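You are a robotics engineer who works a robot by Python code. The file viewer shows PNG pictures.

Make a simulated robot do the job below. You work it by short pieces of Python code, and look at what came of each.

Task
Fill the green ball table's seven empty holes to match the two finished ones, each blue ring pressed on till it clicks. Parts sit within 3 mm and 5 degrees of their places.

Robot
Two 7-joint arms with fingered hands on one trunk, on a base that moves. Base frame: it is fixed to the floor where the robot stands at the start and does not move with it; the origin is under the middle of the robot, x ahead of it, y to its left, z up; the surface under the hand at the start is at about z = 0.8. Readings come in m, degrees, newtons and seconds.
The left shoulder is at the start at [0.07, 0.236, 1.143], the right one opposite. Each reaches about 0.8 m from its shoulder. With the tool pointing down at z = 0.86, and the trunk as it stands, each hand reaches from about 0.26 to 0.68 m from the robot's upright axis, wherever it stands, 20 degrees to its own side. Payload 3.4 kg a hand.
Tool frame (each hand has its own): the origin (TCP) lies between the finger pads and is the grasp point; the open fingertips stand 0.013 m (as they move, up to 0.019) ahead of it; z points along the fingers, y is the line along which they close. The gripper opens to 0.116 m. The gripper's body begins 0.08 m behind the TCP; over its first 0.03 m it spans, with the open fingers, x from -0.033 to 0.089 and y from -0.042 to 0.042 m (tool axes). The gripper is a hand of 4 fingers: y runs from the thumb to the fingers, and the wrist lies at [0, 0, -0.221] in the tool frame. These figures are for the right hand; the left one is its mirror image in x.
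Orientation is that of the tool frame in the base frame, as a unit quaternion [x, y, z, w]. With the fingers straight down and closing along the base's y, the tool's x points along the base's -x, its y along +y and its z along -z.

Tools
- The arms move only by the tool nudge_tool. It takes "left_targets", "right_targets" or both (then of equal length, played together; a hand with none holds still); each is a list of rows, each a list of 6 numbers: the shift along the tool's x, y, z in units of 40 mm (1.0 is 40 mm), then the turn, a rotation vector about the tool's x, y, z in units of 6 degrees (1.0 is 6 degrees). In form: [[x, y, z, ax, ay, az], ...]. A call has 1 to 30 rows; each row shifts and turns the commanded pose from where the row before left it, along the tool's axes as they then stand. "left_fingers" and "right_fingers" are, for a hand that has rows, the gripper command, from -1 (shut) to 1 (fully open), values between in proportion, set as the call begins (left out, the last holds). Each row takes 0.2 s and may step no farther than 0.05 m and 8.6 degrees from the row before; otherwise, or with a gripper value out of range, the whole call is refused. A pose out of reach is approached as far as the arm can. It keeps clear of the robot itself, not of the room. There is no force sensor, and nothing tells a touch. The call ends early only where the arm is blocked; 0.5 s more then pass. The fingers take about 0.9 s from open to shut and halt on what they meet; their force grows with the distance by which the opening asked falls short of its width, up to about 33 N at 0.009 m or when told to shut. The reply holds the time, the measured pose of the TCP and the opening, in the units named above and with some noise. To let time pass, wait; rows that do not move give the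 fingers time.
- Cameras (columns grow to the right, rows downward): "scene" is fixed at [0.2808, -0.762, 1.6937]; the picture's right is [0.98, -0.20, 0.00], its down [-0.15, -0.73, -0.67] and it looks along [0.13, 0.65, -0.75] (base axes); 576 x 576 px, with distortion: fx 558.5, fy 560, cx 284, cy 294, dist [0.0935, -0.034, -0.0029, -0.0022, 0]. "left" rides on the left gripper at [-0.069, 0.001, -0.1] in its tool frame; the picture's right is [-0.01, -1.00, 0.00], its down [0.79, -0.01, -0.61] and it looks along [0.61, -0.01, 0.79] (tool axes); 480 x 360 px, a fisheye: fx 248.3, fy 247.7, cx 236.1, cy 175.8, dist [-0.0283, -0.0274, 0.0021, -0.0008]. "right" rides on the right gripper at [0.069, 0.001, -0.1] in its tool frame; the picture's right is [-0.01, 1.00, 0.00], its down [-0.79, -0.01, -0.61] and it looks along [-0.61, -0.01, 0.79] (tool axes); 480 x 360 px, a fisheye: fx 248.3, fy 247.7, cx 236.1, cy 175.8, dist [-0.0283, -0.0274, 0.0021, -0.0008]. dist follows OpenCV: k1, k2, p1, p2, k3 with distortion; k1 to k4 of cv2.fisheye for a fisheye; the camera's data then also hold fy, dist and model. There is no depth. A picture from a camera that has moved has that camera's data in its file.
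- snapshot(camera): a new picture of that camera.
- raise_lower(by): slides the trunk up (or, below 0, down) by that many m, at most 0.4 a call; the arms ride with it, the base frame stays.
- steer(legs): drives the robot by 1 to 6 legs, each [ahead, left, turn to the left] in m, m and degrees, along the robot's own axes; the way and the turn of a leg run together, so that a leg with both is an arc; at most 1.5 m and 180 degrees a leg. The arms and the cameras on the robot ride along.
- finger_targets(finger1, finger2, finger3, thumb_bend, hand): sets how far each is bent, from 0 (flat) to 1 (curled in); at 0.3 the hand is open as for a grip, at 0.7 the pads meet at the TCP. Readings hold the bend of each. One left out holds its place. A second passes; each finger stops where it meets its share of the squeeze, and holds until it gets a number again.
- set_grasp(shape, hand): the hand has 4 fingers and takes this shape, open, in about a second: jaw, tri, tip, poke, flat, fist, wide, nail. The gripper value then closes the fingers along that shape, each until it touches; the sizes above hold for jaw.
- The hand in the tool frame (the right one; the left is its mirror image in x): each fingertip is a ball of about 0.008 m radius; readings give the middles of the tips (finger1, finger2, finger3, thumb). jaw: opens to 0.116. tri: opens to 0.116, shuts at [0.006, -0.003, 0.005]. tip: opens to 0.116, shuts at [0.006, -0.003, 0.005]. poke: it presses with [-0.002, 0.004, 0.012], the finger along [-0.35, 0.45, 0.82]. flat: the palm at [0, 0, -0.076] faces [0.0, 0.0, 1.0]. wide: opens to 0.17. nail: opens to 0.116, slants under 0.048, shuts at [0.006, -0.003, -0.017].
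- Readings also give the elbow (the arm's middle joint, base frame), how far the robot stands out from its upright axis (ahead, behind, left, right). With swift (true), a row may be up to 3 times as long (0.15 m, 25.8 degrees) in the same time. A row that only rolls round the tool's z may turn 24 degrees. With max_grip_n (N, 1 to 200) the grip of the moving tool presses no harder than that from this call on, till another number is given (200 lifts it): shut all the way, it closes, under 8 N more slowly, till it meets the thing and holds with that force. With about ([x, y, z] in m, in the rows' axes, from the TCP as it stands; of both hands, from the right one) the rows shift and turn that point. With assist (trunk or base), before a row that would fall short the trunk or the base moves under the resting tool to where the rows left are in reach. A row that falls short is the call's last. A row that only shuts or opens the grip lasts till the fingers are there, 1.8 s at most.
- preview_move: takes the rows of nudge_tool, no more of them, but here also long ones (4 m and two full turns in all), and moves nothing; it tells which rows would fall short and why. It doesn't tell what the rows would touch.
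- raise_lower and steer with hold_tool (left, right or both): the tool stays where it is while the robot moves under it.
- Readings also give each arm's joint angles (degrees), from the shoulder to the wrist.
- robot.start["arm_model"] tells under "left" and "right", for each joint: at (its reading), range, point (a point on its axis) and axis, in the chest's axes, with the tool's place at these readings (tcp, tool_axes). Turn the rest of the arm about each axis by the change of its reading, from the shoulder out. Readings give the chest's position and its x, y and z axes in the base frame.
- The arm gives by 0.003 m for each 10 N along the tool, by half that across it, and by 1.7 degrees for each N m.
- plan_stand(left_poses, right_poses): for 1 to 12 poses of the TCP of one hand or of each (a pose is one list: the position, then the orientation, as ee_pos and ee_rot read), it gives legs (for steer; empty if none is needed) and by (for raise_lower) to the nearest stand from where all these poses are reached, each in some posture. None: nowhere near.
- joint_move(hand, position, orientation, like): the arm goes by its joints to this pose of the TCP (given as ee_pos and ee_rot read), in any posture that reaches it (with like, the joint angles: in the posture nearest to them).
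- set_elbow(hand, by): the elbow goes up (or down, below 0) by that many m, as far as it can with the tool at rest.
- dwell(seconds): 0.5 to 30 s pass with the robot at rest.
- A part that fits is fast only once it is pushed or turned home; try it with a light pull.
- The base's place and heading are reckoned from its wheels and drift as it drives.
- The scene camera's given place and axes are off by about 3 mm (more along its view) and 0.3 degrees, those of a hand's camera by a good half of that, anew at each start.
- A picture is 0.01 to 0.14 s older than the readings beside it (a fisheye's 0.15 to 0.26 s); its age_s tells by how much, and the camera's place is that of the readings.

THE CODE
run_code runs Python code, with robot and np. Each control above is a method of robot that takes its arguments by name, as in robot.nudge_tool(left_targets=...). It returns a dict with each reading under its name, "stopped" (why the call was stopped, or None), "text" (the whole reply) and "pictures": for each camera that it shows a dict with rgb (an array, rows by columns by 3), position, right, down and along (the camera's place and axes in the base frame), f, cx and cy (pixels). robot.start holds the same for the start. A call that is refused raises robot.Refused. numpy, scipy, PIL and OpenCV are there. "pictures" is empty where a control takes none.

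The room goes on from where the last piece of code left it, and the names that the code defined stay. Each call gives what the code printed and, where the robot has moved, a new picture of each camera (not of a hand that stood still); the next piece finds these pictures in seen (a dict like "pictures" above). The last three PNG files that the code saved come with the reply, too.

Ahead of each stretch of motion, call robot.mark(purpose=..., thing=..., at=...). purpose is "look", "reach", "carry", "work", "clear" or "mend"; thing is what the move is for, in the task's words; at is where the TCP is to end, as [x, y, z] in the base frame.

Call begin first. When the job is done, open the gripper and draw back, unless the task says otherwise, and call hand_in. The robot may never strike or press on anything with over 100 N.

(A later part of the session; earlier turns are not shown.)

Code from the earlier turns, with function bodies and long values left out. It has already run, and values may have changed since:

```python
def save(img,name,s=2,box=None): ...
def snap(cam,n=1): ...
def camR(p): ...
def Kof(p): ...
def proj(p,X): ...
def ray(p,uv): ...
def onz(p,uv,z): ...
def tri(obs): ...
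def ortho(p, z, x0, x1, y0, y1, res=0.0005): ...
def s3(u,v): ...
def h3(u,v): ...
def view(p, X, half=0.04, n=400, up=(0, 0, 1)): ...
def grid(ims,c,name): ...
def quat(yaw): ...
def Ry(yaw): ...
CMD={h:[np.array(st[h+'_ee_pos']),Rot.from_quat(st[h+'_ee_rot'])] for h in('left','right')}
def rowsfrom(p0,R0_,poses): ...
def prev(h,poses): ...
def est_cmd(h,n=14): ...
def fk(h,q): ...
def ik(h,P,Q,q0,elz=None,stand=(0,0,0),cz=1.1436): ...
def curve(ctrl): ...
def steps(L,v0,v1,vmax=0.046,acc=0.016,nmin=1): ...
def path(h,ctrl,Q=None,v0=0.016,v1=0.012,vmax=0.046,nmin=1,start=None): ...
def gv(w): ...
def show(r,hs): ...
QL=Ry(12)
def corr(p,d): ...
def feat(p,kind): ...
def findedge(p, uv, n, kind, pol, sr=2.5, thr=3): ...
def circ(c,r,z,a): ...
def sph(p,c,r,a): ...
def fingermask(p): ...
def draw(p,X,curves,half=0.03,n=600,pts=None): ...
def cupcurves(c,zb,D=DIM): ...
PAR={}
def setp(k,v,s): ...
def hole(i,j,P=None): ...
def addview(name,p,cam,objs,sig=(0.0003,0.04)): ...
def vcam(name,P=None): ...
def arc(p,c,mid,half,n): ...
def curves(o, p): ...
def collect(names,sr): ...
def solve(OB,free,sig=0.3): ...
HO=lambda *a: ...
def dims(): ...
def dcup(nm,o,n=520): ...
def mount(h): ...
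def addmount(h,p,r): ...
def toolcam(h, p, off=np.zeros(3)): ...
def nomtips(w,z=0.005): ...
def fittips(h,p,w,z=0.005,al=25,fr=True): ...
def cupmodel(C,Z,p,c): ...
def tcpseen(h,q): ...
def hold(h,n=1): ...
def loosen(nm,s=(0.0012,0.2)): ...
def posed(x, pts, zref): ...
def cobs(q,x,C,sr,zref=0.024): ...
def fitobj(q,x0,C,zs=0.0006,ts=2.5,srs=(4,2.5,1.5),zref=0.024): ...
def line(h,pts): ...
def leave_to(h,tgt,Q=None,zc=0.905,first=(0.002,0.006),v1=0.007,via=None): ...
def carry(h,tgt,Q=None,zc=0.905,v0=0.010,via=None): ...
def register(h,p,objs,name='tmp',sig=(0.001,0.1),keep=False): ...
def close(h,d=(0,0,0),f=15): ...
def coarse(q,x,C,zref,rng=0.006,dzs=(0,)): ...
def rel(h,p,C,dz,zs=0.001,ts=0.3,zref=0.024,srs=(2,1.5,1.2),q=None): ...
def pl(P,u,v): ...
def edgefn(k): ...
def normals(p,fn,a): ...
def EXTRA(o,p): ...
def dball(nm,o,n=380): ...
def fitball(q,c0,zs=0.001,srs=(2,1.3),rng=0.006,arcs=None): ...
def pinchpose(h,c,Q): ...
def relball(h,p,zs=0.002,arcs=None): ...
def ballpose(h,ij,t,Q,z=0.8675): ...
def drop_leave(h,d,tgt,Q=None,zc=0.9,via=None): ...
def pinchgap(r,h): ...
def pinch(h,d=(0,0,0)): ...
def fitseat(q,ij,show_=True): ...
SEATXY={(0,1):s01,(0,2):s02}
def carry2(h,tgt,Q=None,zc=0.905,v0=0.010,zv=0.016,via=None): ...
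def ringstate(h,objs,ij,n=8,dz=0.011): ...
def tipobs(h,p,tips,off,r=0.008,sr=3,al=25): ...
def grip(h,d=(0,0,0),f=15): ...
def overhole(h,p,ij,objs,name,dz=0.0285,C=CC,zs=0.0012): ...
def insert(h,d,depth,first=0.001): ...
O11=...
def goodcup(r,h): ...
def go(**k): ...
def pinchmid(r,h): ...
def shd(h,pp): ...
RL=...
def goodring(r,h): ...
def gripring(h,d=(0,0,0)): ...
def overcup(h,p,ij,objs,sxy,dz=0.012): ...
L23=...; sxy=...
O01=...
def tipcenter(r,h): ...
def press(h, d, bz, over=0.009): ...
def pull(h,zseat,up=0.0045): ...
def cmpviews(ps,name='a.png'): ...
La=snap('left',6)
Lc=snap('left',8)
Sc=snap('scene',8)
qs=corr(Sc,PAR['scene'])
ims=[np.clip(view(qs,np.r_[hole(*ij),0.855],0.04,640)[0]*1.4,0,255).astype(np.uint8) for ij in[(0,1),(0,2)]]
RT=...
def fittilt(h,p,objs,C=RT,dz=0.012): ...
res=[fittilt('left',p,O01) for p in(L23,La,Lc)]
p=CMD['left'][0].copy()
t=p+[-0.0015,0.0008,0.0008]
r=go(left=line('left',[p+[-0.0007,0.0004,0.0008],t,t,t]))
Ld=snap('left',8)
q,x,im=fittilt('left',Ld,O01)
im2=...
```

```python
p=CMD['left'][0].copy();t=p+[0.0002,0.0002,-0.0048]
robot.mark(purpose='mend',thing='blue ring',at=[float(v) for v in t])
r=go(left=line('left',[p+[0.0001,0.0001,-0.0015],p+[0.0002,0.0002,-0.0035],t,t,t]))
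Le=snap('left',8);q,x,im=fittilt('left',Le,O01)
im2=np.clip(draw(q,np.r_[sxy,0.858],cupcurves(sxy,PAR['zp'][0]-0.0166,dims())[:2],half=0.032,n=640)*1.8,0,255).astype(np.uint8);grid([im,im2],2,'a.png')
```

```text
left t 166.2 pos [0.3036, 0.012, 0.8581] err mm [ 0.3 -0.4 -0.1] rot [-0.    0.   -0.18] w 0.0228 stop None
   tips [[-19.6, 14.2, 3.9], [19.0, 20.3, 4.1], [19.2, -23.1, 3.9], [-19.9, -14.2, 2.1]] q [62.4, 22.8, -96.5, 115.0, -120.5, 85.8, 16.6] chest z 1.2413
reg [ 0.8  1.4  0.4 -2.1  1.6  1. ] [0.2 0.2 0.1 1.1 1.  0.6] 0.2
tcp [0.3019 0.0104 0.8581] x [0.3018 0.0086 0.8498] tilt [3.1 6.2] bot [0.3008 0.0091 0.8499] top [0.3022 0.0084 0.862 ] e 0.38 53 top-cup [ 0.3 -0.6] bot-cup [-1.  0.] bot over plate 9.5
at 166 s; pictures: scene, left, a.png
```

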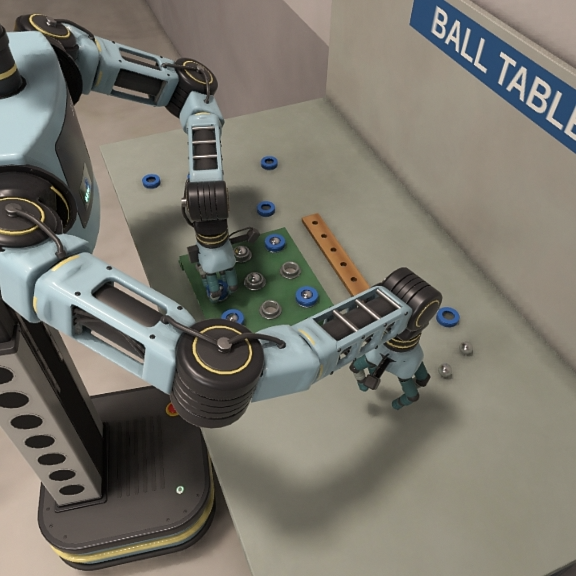

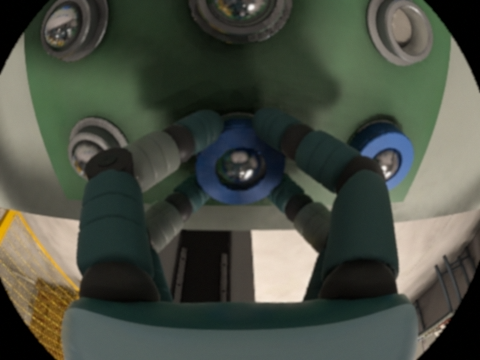

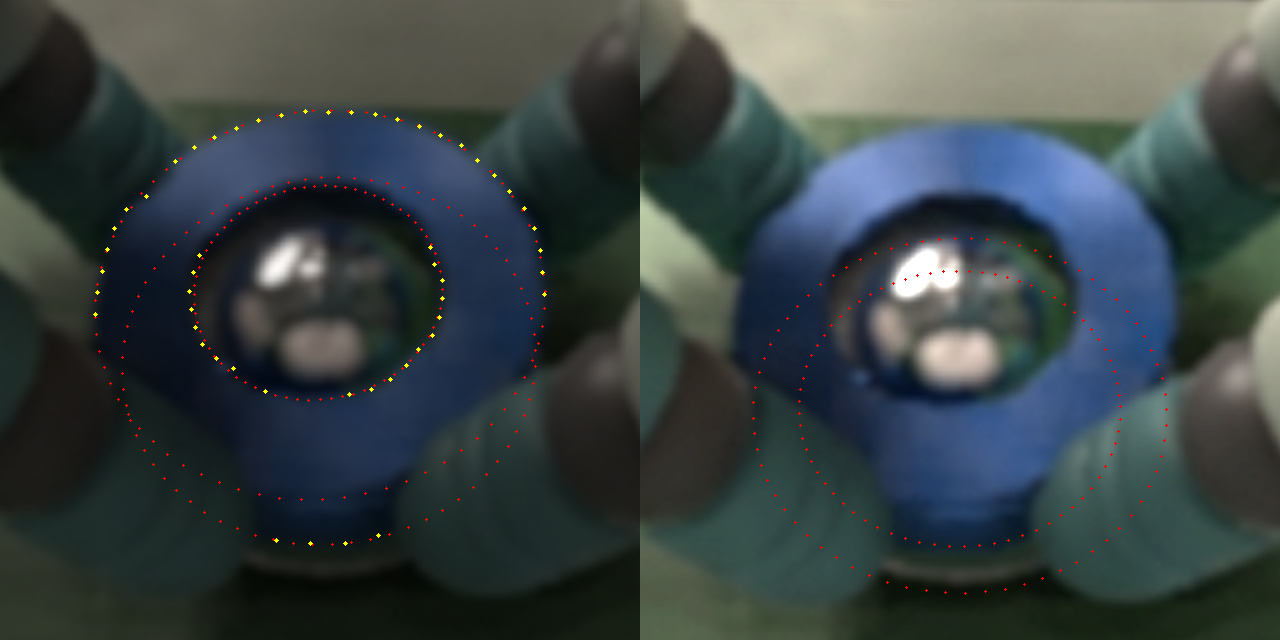

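```python
p=CMD['left'][0].copy();t=p+[-0.0022,-0.0013,0]
robot.mark(purpose='mend',thing='blue ring',at=[float(v) for v in t])
r=go(left=line('left',[p,p,t,t,t]),lw=0.040)
Lf=snap('left',8);q,x,im=fittilt('left',Lf,O01)
im2=np.clip(draw(q,np.r_[sxy,0.858],cupcurves(sxy,PAR['zp'][0]-0.0166,dims())[:2],half=0.032,n=640)*1.8,0,255).astype(np.uint8);grid([im,im2],2,'a.png')
```

```text
left t 168.0 pos [0.3017, 0.0108, 0.8571] err mm [ 0.6 -0.3 -1.1] rot [-0.    0.   -0.18] w 0.0397 stop None
   tips [[-18.4, 28.2, 5.3], [19.3, 28.4, 5.2], [19.0, -29.0, 5.0], [-18.6, -29.4, 5.2]] q [62.2, 22.5, -96.6, 115.1, -120.7, 85.9, 17.0] chest z 1.2413
reg [-0.2  0.8  0.9 -0.5  1.8  0.9] [0.2 0.2 0.1 1.3 1.  1. ] 0.3
tcp [0.3003 0.0094 0.8574] x [0.3024 0.0092 0.8479] tilt [0.6 1.3] bot [0.3022 0.0093 0.8479] top [0.3025 0.0091 0.8601] e 0.36 54 top-cup [0.6 0.1] bot-cup [0.3 0.2] bot over plate 7.5
at 168 s; pictures: scene, left, a.png
```

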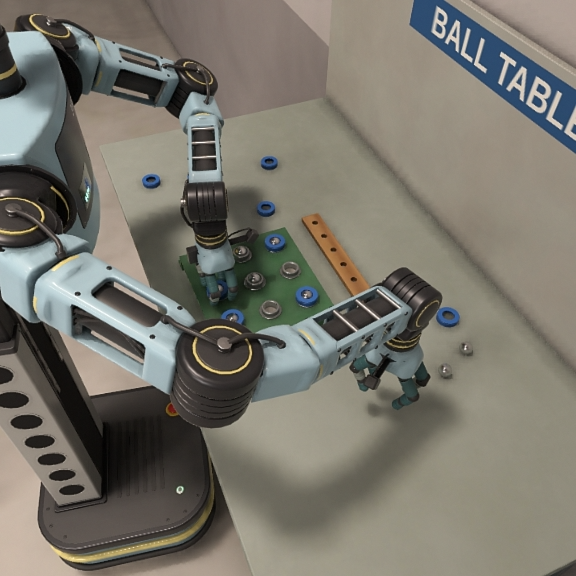

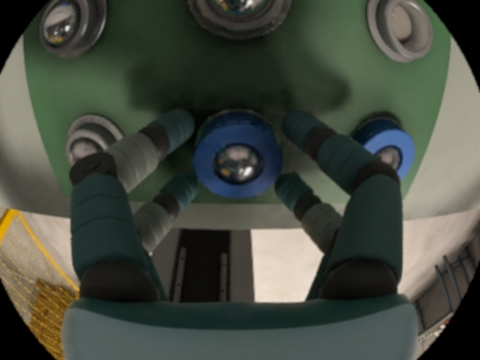

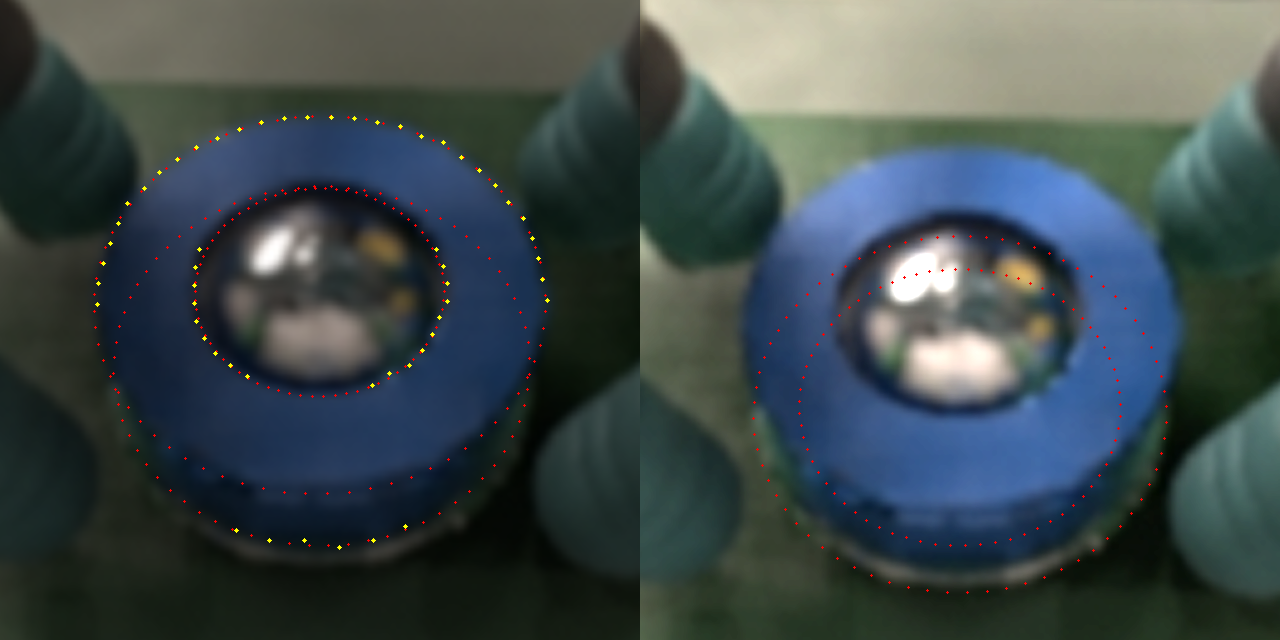

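```python
d=np.array([0.0004,0,0.0018])
robot.mark(purpose='mend',thing='blue ring',at=[float(v) for v in CMD['left'][0]+d])
r=gripring('left',d);print(tipcenter(r,'left'))
Lg=snap('left',8);q,x,im=fittilt('left',Lg,O01)
cmpviews([Lf,Lg],'b.png')
```

```text
left t 169.4 pos [0.3024, 0.009, 0.86] err mm [ 0.9 -2.1  0. ] rot [-0.    0.   -0.18] w 0.023 stop None
   tips [[-19.0, 15.7, 3.3], [19.4, 22.2, 5.2], [19.4, -20.8, 4.7], [-18.1, -13.9, 2.6]] q [62.4, 22.4, -96.4, 115.0, -120.5, 86.1, 17.0] chest z 1.2413
[0.0036 0.001  0.0267]
reg [ 1.3  0.4  1.1 -2.6  0.5  1.7] [0.2 0.2 0.1 1.2 1.1 0.6] 0.27
tcp [0.3006 0.0085 0.8592] x [0.3011 0.009  0.8489] tilt [0.1 0.2] bot [0.3011 0.009  0.8489] top [0.3011 0.009  0.8611] e 0.3 47 top-cup [-0.7 -0.1] bot-cup [-0.7 -0.1] bot over plate 8.6
at 169 s; pictures: scene, left, b.png
```

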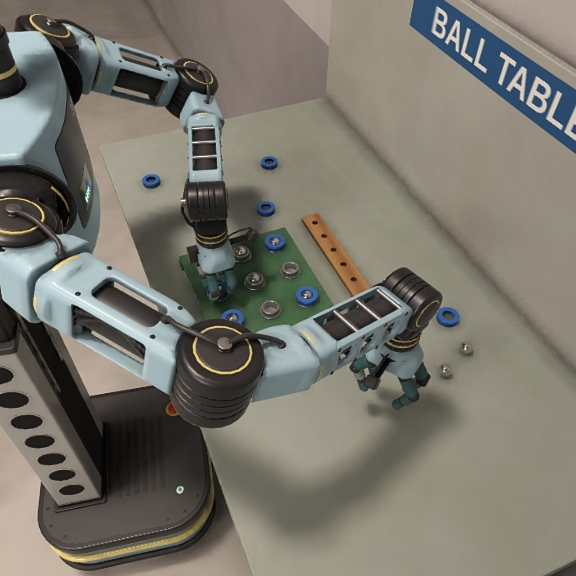

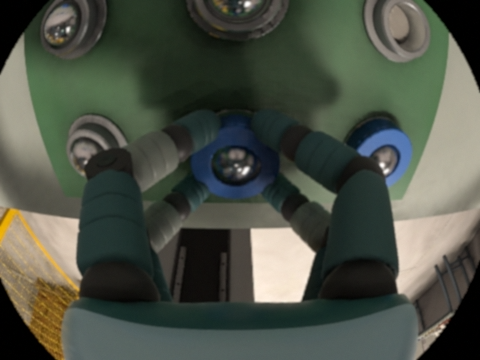

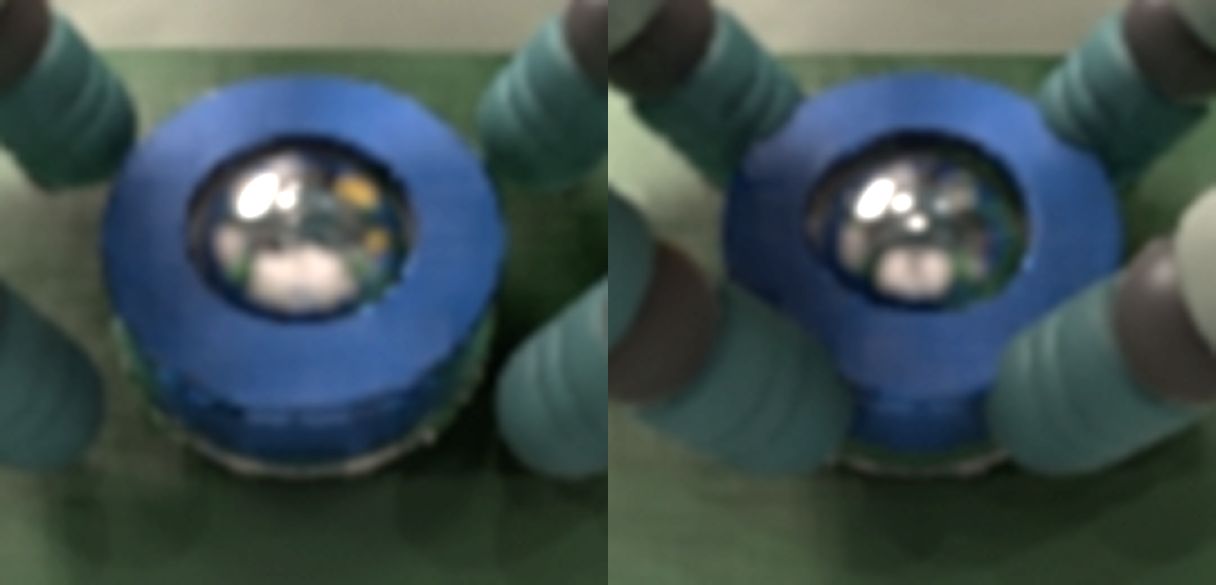

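```python
p=CMD['left'][0].copy()+[0.0006,0,0];t=np.r_[p[:2],0.8485]
robot.mark(purpose='work',thing='blue ring',at=[float(v) for v in np.r_[p[:2],0.856]])
r=go(left=line('left',[np.r_[p[:2],z] for z in(0.8585,0.856,0.853,0.8505,0.8485,0.8485,0.8485)]))
Lh=snap('left',8);q,x,im=fittilt('left',Lh,O01)
cmpviews([Lf,Lg,Lh],'b.png')
```

```text
left t 170.9 pos [0.3036, 0.0114, 0.8549] err mm [1.5 0.3 6.4] rot [ 0.1   0.13 -0.18] w 0.023 stop None
   tips [[-19.0, 15.7, 3.3], [18.7, 19.2, 3.5], [18.7, -20.8, 4.2], [-18.1, -13.9, 2.6]] q [62.1, 22.4, -96.7, 114.3, -120.8, 85.5, 16.5] chest z 1.2414
reg [ 0.2  0.4 -0.7 -1.2  0.7 -0.4] [0.2 0.2 0.1 1.2 1.  0.7] 0.28
tcp [0.3012 0.009  0.8552] x [0.3006 0.0091 0.8459] tilt [-0.6 -1.7] bot [0.3009 0.009  0.8459] top [0.3005 0.0092 0.8581] e 0.32 39 top-cup [-1.3  0.1] bot-cup [-1. -0.] bot over plate 5.5
at 171 s; pictures: scene, left, b.png
```

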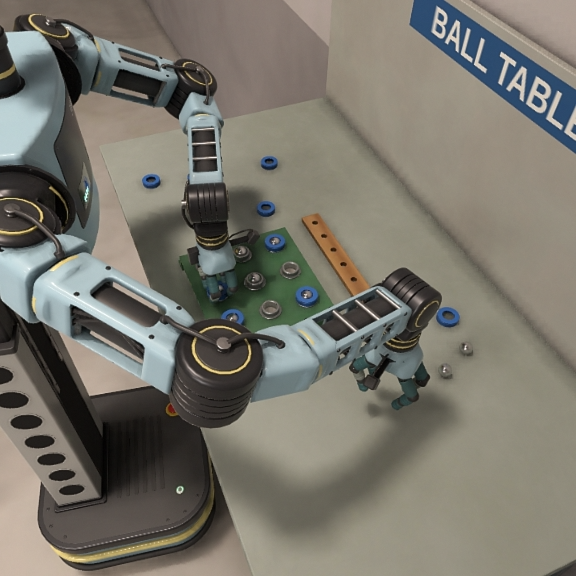

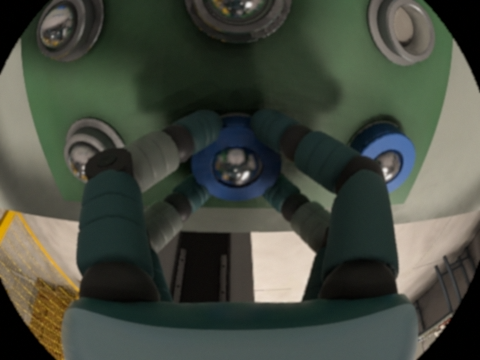

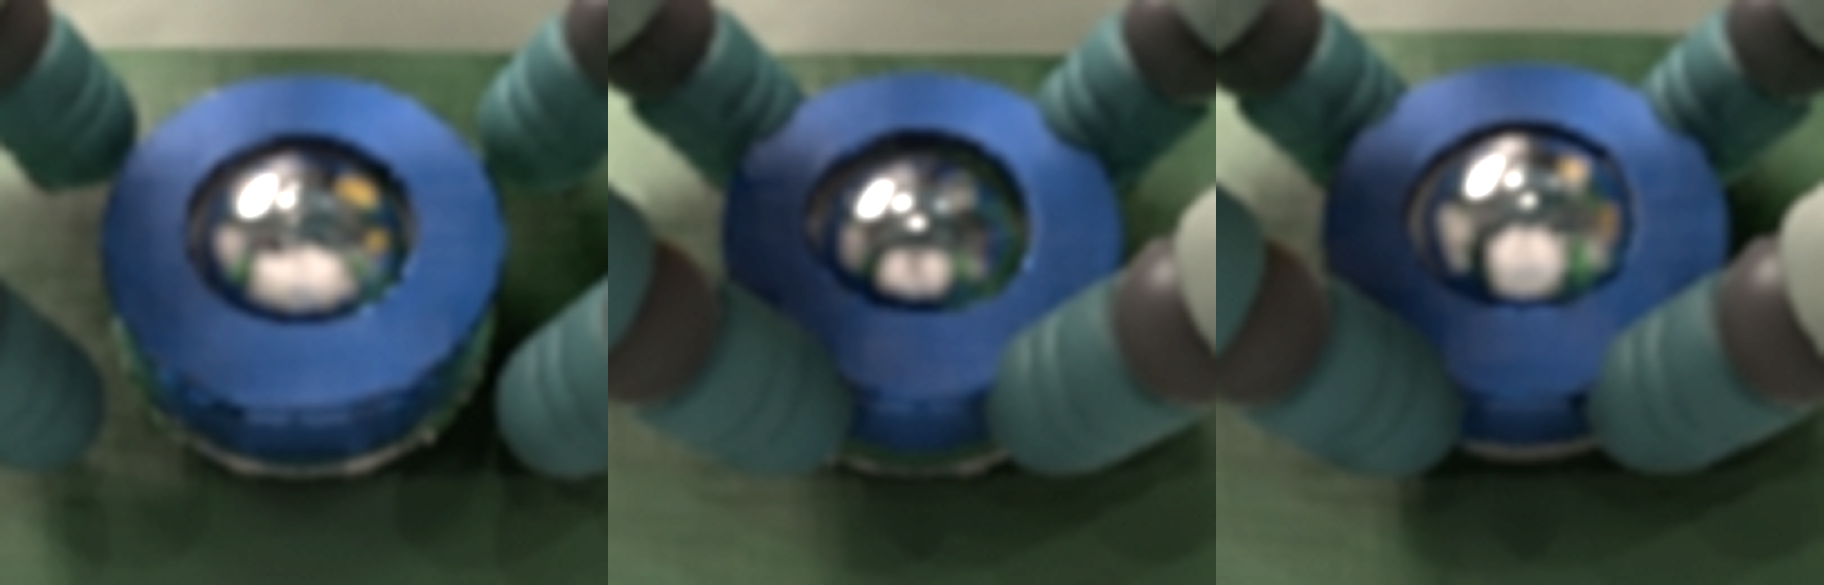

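```python
p=CMD['left'][0].copy()
robot.mark(purpose='work',thing='blue ring',at=[float(p[0]),float(p[1]),0.8605])
r=pull('left',0.856)
Li=snap('left',8);q,x,im=fittilt('left',Li,O01)
cmpviews([Lg,Lh,Li],'b.png')
```

```text
left t 172.1 pos [0.303, 0.011, 0.8577] err mm [ 0.9 -0.1 -2.8] rot [-0.    0.   -0.18] w 0.0227 stop None
   tips [[-19.0, 15.7, 3.3], [18.9, 20.9, 3.9], [18.7, -20.8, 4.2], [-19.9, -12.6, 3.4]] q [62.4, 22.6, -96.4, 115.1, -120.5, 86.0, 16.9] chest z 1.2416
reg [ 0.2  0.8  1.3 -2.3  1.2  0.4] [0.2 0.2 0.1 1.2 1.  0.6] 0.23
tcp [0.3009 0.0104 0.8584] x [0.3015 0.0105 0.8493] tilt [ 1.6 -1.1] bot [0.3017 0.0108 0.8493] top [0.3015 0.0104 0.8615] e 0.35 43 top-cup [-0.4  1.4] bot-cup [-0.1  1.7] bot over plate 8.9
at 172 s; pictures: scene, left, b.png
```

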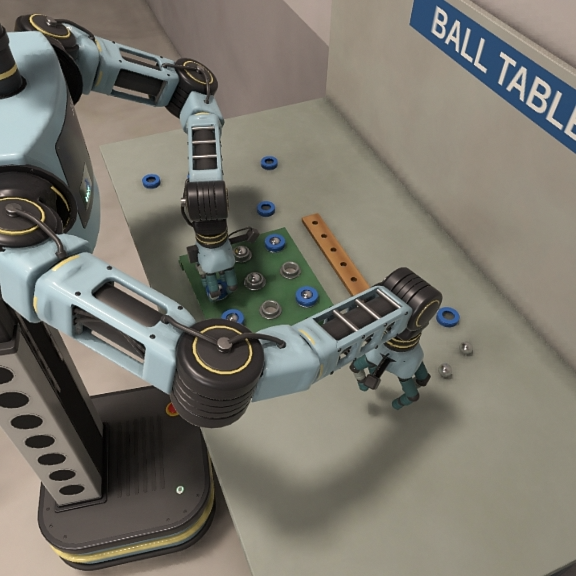

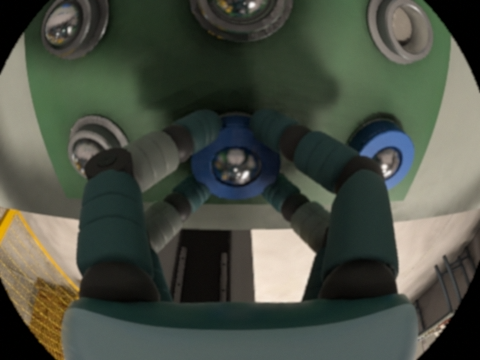

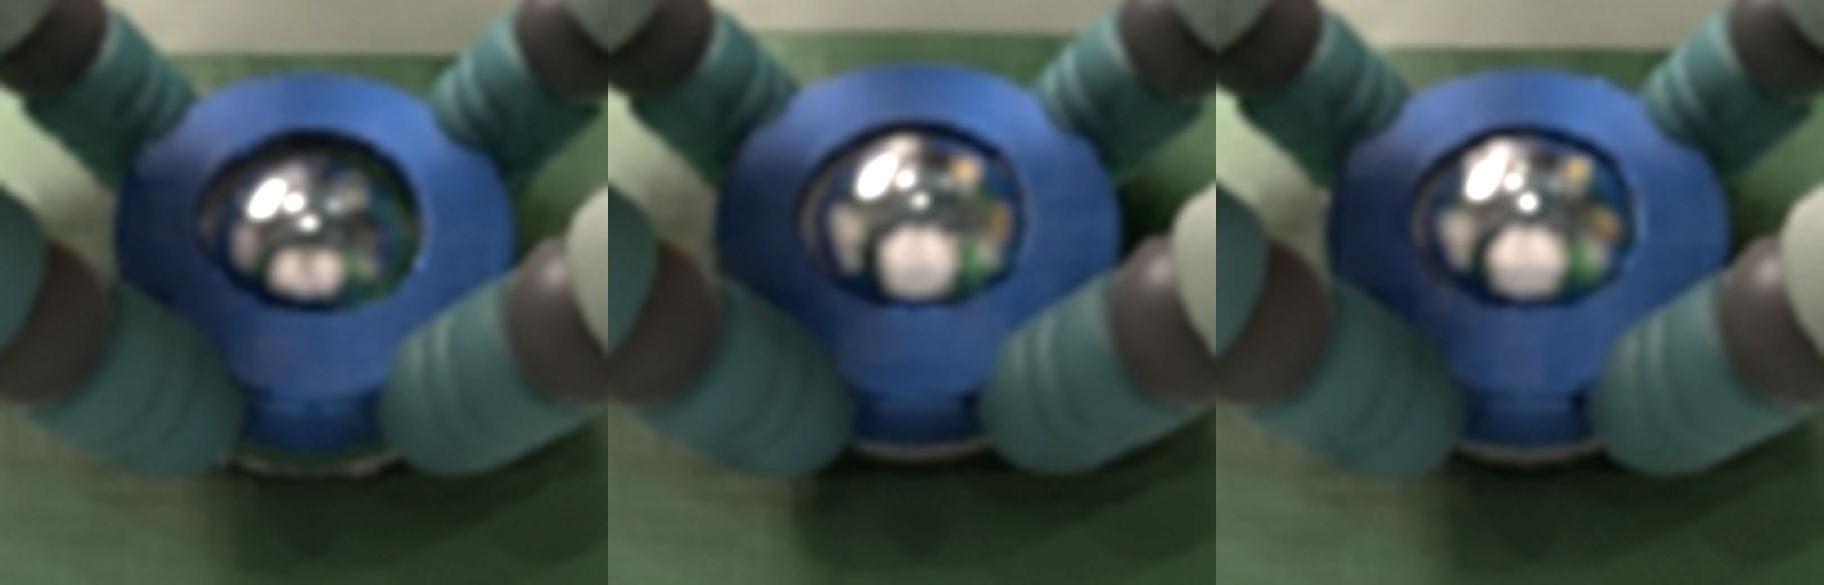

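```python
print({k:PAR[k] for k in PAR if k.startswith('ring')})
p=CMD['left'][0].copy()
robot.mark(purpose='work',thing='blue ring',at=[float(p[0]),float(p[1]),0.8545])
r=go(left=line('left',[np.r_[p[:2],z] for z in(0.8575,0.8545)]))
tB=np.r_[PAR['ringB'][:2]+[0.0018,0.0015],0.8150]
pp=hold('left',2)+leave_to('left',tB,QL,zc=0.90);pp+= [pp[-1]]
print(len(pp),shd('left',pp))
robot.mark(purpose='reach',thing='blue ring',at=[float(v) for v in tB])
r=go(left=pp,lw=0.045)
Lj=snap('left',6);x,b,P,im=rel('left',Lj,RL,0.0125,zs=0.0008,ts=0.5,zref=0.009);save(im,'a.png',1)
```

```text
{'ringA': array([0.3494, 0.2435]), 'ringB': array([0.4505, 0.293 ]), 'ringC': array([0.492 , 0.4757]), 'ringD': array([0.2945, 0.4475]), 'ringF': array([ 0.6121, -0.1849]), 'ringG': array([ 0.7567, -0.1167]), 'ringE': array([0.1809, 0.4535])}
left t 172.9 pos [0.3043, 0.0119, 0.8561] err mm [2.2 0.8 1.6] rot [-0.    0.   -0.18] w 0.0227 stop None
   tips [[-19.0, 15.7, 3.3], [18.9, 20.9, 3.9], [18.7, -20.8, 4.2], [-19.9, -12.6, 3.4]] q [62.1, 22.5, -96.7, 114.7, -120.8, 85.7, 16.7] chest z 1.2419
17 (np.float64(0.333), np.float64(0.438))
left t 177.4 pos [0.4535, 0.2936, 0.8152] err mm [ 1.2 -0.9  0.2] rot [-0.   -0.   -0.18] w 0.0442 stop None
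   tips [[-18.8, 30.7, 4.9], [18.9, 30.6, 5.2], [18.7, -31.4, 3.4], [-18.7, -29.5, 5.0]] q [62.9, 57.6, -91.4, 94.1, -107.2, 67.0, -38.0] chest z 1.2426
rel mm [  0.8   0.2 -11.9] tool [-0.8  0.1 11.9] tilt [ 0.1 -0.1] world [0.4532 0.2939 0.8029] e 0.25
at 177 s; pictures: scene, left, a.png
```

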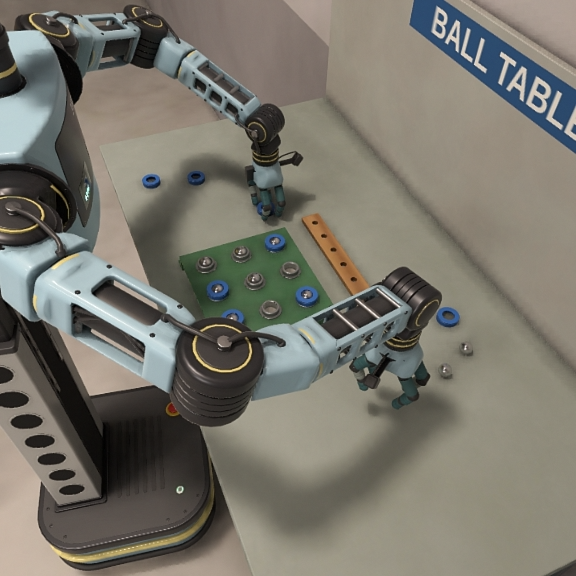

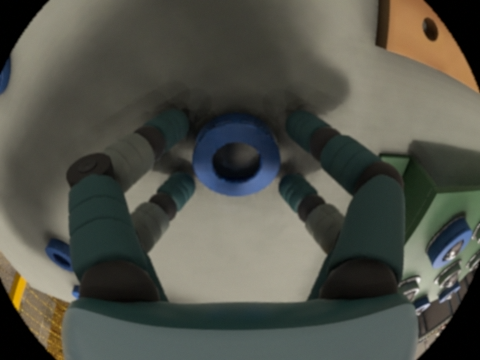

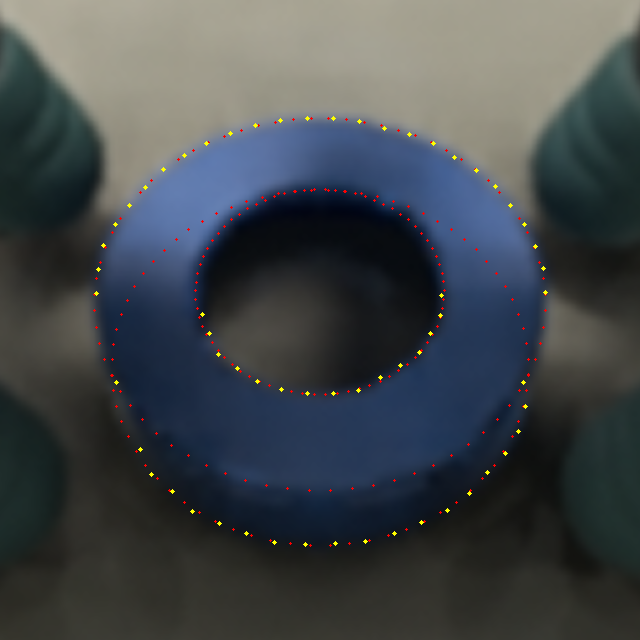

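```python
r=gripring('left');print(tipcenter(r,'left'),goodring(r,'left'))
print(SEATXY);print(O11)
if goodring(r,'left'):
    sxy=np.array(SEATXY[(1,1)]) if (1,1) in SEATXY else hole(1,1)
    tc=tipcenter(r,'left')
    t=np.r_[sxy+[0.0022,0.0016],0.870]
    robot.mark(purpose='carry',thing='blue ring',at=[float(v) for v in t])
    pp=carry2('left',t,QL,zc=0.895);print(len(pp),shd('left',pp))
    r=go(left=pp)
    Lk=snap('left',8)
```

```text
left t 179.0 pos [0.4533, 0.2944, 0.8143] err mm [ 1.  -0.1 -0.7] rot [-0.11 -0.01 -0.18] w 0.0224 stop None
   tips [[-19.1, 14.0, 2.5], [18.4, 20.4, 4.1], [19.0, -21.1, 4.6], [-20.5, -12.8, 1.4]] q [62.8, 57.6, -91.4, 94.0, -107.3, 66.9, -38.0] chest z 1.2425
[ 0.0027 -0.0006  0.0262] False
{(0, 1): array([0.3013, 0.0088]), (0, 2): array([ 0.3191, -0.073 ]), (1, 1): array([0.3797, 0.0253]), (1, 2): array([ 0.3976, -0.0566]), (1, 0): array([0.3633, 0.1099]), (0, 0): array([0.2854, 0.0929])}
[('edge', 3, -0.08, 0.07), ('edge', 2, -0.08, 0.07), ('edge', 0, -0.035, 0.035), ('hole', 1, 0), 'ringA', ('done', 2, 2), ('done', 2, 0), ('seat', 1, 2)]
at 179 s; pictures: scene, left
```

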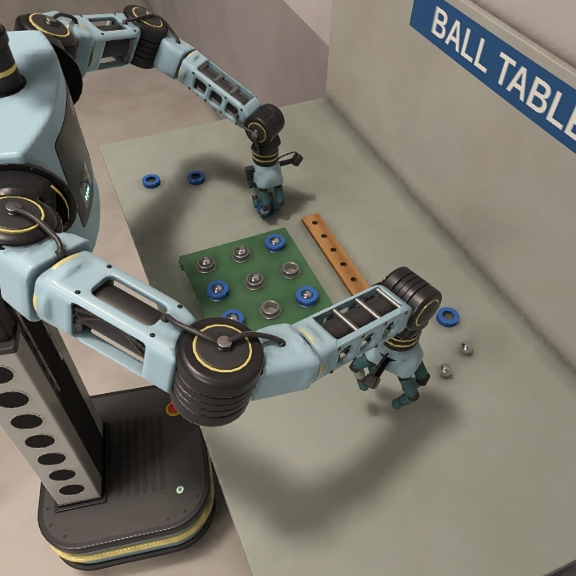

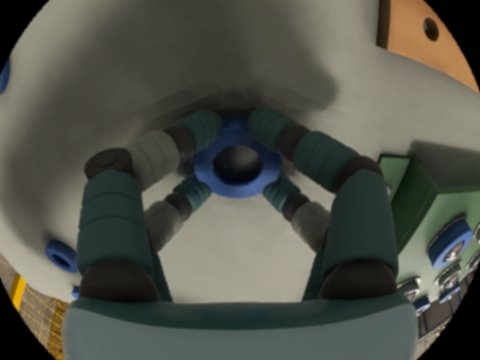

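```python
Lk=snap('left',8);x,b,P,im=rel('left',Lk,RT,0.0115,zs=0.002,ts=6,zref=0.009)
cmpviews([Lj,Lk,L23],'b.png');save(im,'a.png',1)
x,b,P,im=rel('left',L23,RT,0.0115,zs=0.002,ts=6,zref=0.009)
```

```text
rel mm [  0.3  -0.3 -10.4] tool [-0.3 -0.4 10.4] tilt [ 0.7 -2.1] world [0.4533 0.2929 0.803 ] e 0.4
rel mm [  0.   -0.8 -11.3] tool [ 0.1 -0.8 11.3] tilt [ 1.5 -1.7] world [0.3026 0.0093 0.8603] e 0.28
at 179 s; pictures: b.png, a.png
```

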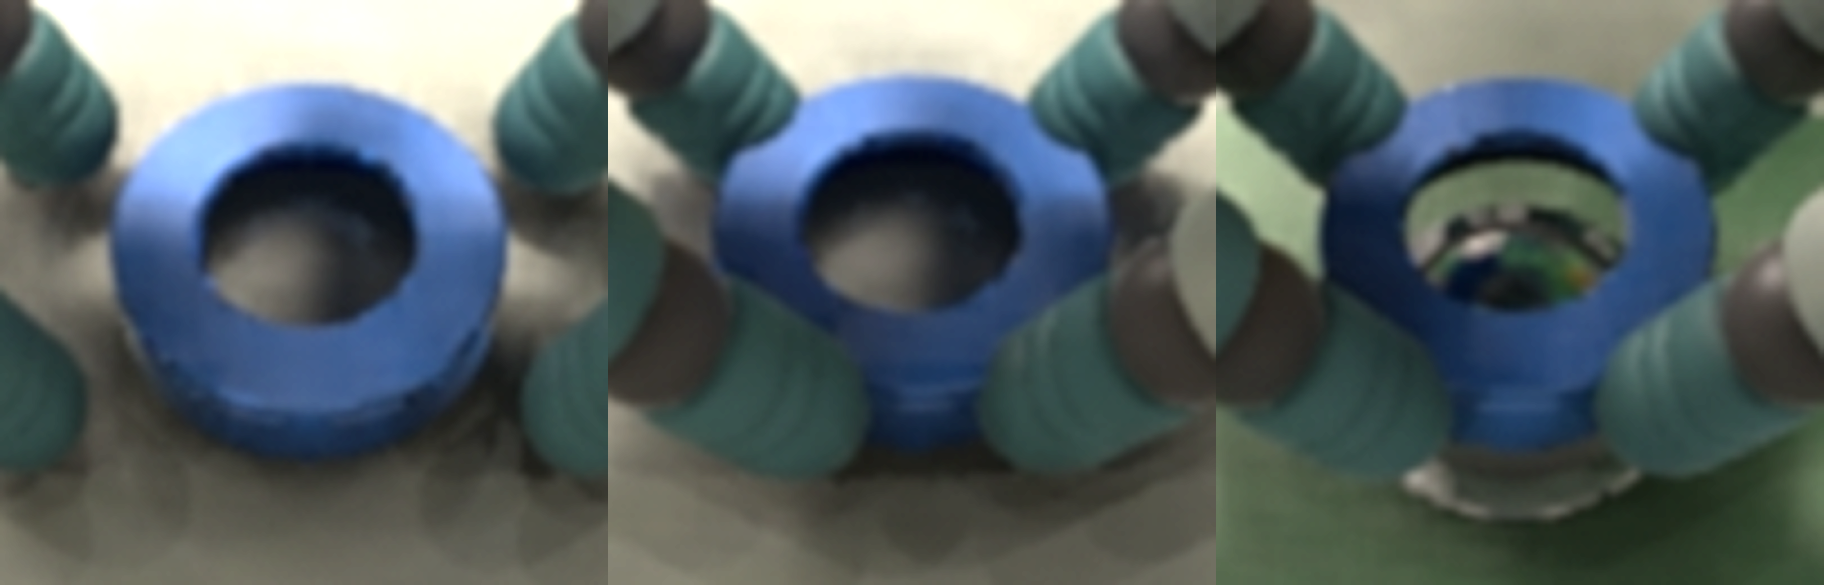

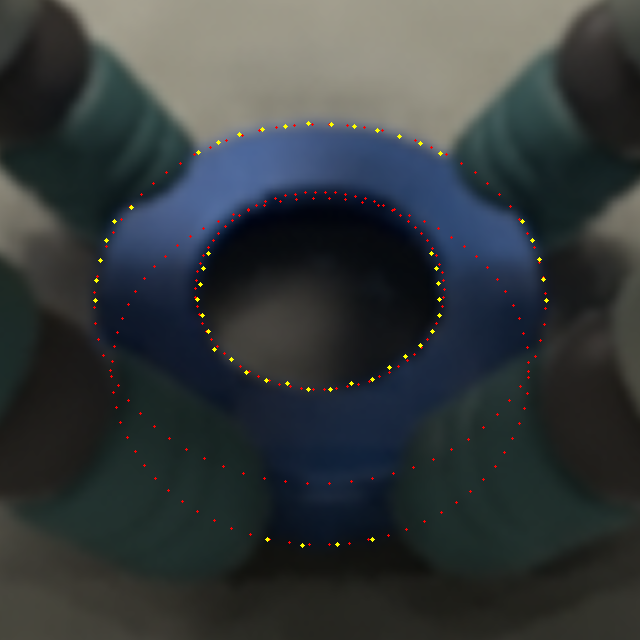

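```python
sxy=np.array(SEATXY[(1,1)])
t=np.r_[sxy+[0.0012,0.0018],0.869]
robot.mark(purpose='carry',thing='blue ring',at=[float(v) for v in t])
pp=carry2('left',t,QL,zc=0.895);print(len(pp),shd('left',pp))
r=go(left=pp)
O11=[('edge', 3, -0.08, 0.07), ('edge', 2, -0.08, 0.07), ('seat', 1, 0), ('done', 2, 2), ('done', 2, 0), ('seat', 1, 2),('seat',2,1)]
Ll=snap('left',8);q,x,im=fittilt('left',Ll,O11,dz=0.011)
im2=np.clip(draw(q,np.r_[sxy,0.858],cupcurves(sxy,PAR['zp'][0]-0.0166,dims())[:2],half=0.032,n=640)*1.8,0,255).astype(np.uint8);grid([im,im2],2,'a.png');print(tipcenter(r,'left'))
```

```text
13 (np.float64(0.376), np.float64(0.433))
left t 181.7 pos [0.3812, 0.028, 0.8683] err mm [ 0.3  0.9 -0.7] rot [ 0.1   0.13 -0.18] w 0.0215 stop None
   tips [[-19.1, 14.0, 2.5], [18.4, 20.4, 4.1], [19.0, -21.1, 4.6], [-20.8, -10.4, 1.5]] q [66.6, 24.1, -92.7, 103.9, -113.8, 83.6, 3.5] chest z 1.24
reg [ 0.2  1.4 -1.9 -1.2 -1.3 -0.1] [0.2 0.2 0.1 1.3 1.  0.9] 0.23
tcp [0.3798 0.0265 0.869 ] x [0.3806 0.0263 0.8593] tilt [ 0.8 -2.3] bot [0.381  0.0264 0.8593] top [0.3805 0.0262 0.8715] e 0.34 50 top-cup [0.8 0.9] bot-cup [1.3 1.1] bot over plate 18.9
[ 0.003  -0.0004  0.0261]
at 182 s; pictures: scene, left, a.png
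```

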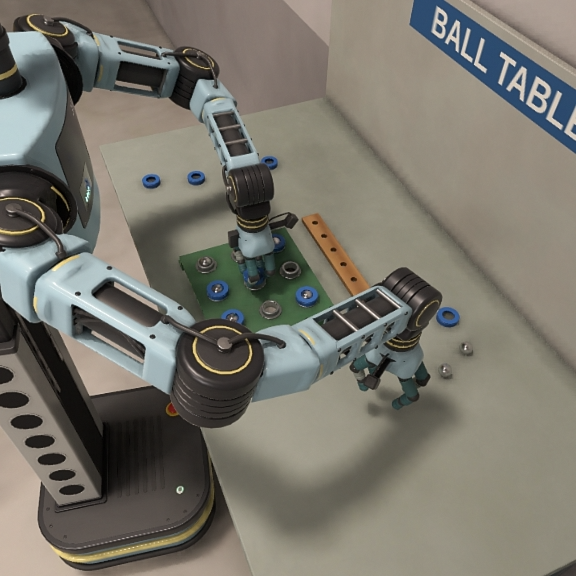

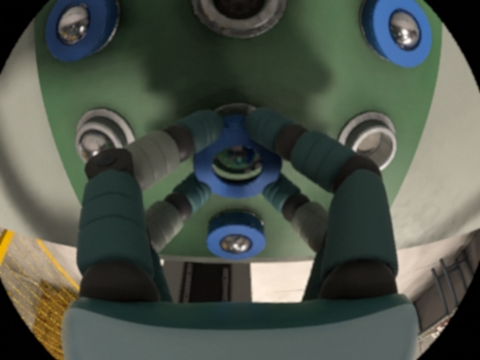

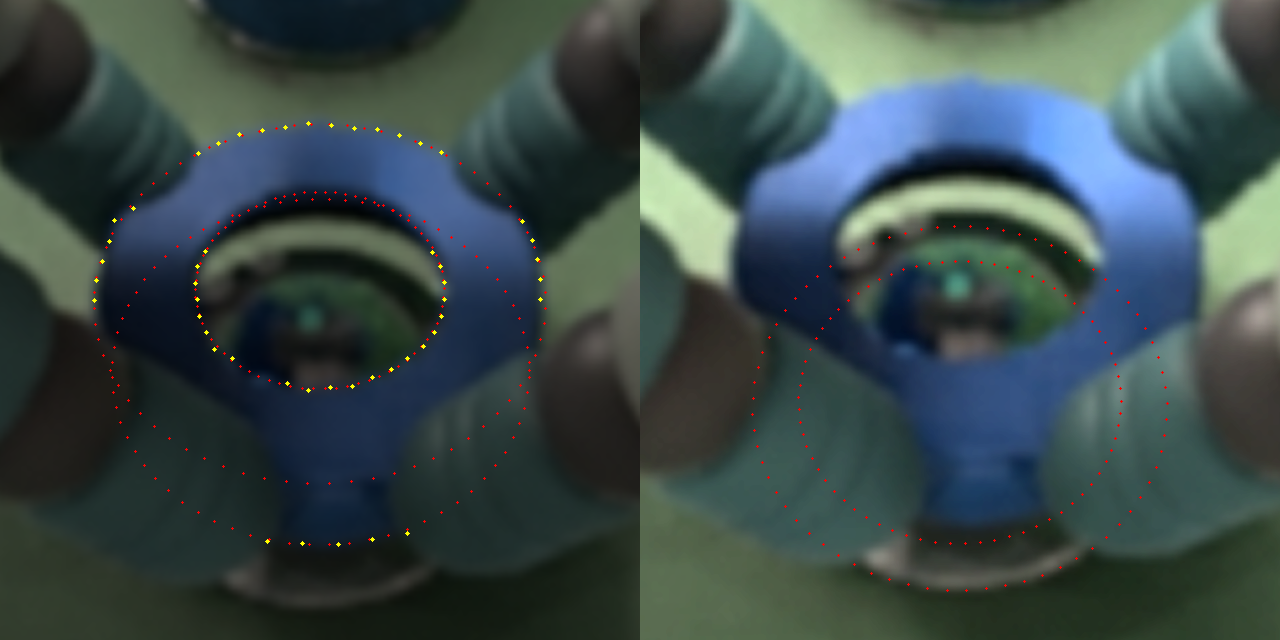

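```python
p=CMD['left'][0].copy()+[-0.0009,-0.001,0]
robot.mark(purpose='carry',thing='blue ring',at=[float(p[0]),float(p[1]),0.859])
r=go(left=line('left',[np.r_[p[:2],z] for z in(0.867,0.864,0.861,0.859,0.859,0.859)]))
Lm=snap('left',8);q,x,im=fittilt('left',Lm,O11,dz=0.011)
cmpviews([Ll,Lm,Lg],'b.png')
```

```text
left t 183.6 pos [0.3813, 0.0265, 0.8653] err mm [1.3 0.4 6.3] rot [ 0.28 -0.43 -0.07] w 0.0219 stop None
   tips [[-19.1, 14.0, 2.5], [18.4, 20.4, 4.1], [19.0, -21.1, 4.6], [-20.8, -10.4, 1.5]] q [66.3, 23.7, -93.1, 103.4, -114.8, 83.2, 3.8] chest z 1.2419
reg [ 0.8  0.8  0.3 -1.4 -0.1 -0.8] [0.2 0.2 0.1 1.3 0.9 0.9] 0.22
tcp [0.3792 0.0251 0.8645] x [0.3798 0.0245 0.8553] tilt [ 1.4 -3.4] bot [0.3803 0.0247 0.8553] top [0.3796 0.0244 0.8675] e 0.21 49 top-cup [-0.2 -0.9] bot-cup [ 0.6 -0.6] bot over plate 14.9
at 184 s; pictures: scene, left, b.png
```

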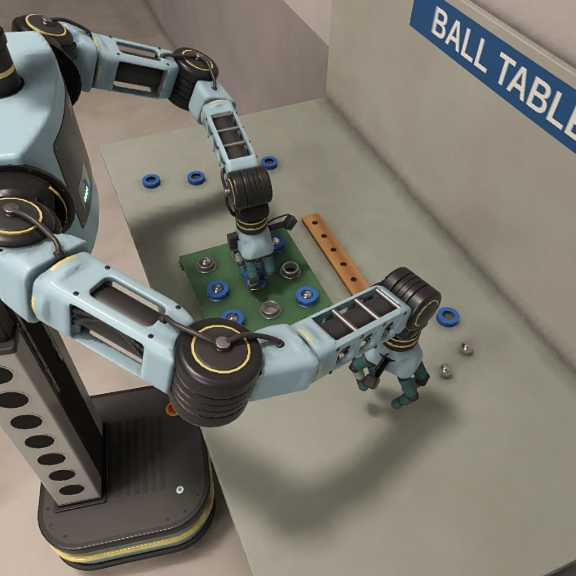

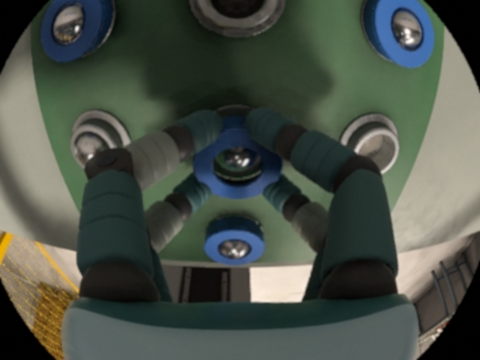

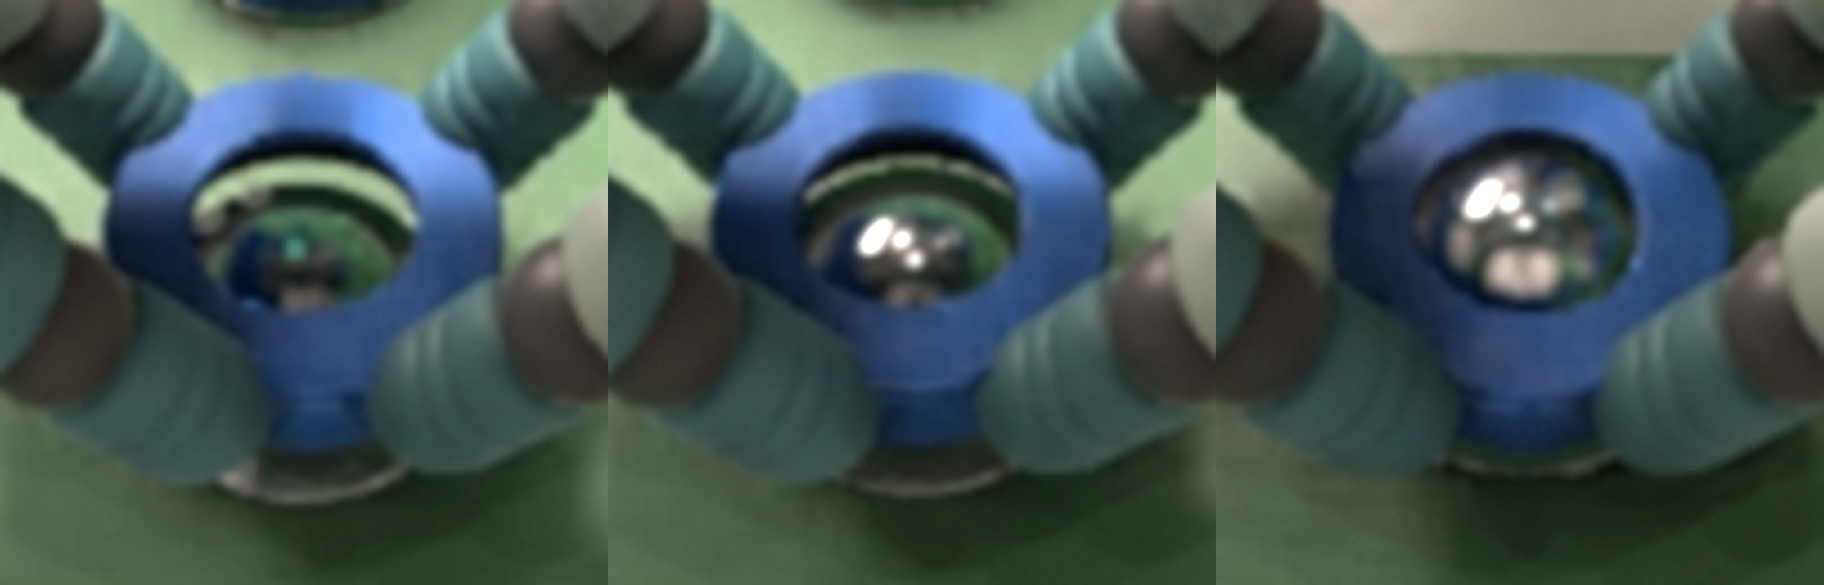

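```python
p=CMD['left'][0].copy();d=np.array([0.0011,0.0005,0]);P2=p+d
robot.mark(purpose='carry',thing='blue ring',at=[float(P2[0]),float(P2[1]),0.861])
r=go(left=line('left',[np.r_[p[:2],0.8635],np.r_[(p+d*0.5)[:2],0.864],np.r_[P2[:2],0.8635],np.r_[P2[:2],0.862],np.r_[P2[:2],0.861],np.r_[P2[:2],0.861],np.r_[P2[:2],0.861]]))
Ln=snap('left',8);q,x,im=fittilt('left',Ln,O11,dz=0.011)
cmpviews([Lm,Ln,Lg],'b.png')
```

```text
left t 186.0 pos [0.3815, 0.0265, 0.8655] err mm [ 0.4 -0.1  4.5] rot [ 0.15 -0.33 -0.07] w 0.0214 stop None
   tips [[-19.1, 14.0, 2.5], [18.4, 20.4, 4.1], [19.0, -21.1, 4.6], [-20.8, -10.4, 1.5]] q [66.3, 23.8, -93.0, 103.5, -114.6, 83.2, 3.7] chest z 1.2409
reg [ 1.4  1.2 -0.9 -1.2  0.6 -0.6] [0.2 0.2 0.1 1.3 1.  0.9] 0.24
tcp [0.3793 0.0251 0.8648] x [0.3799 0.0245 0.8556] tilt [ 1.5 -2.8] bot [0.3803 0.0247 0.8556] top [0.3798 0.0244 0.8678] e 0.3 49 top-cup [ 0.  -0.9] bot-cup [ 0.6 -0.6] bot over plate 15.2
at 186 s; pictures: scene, b.png
```

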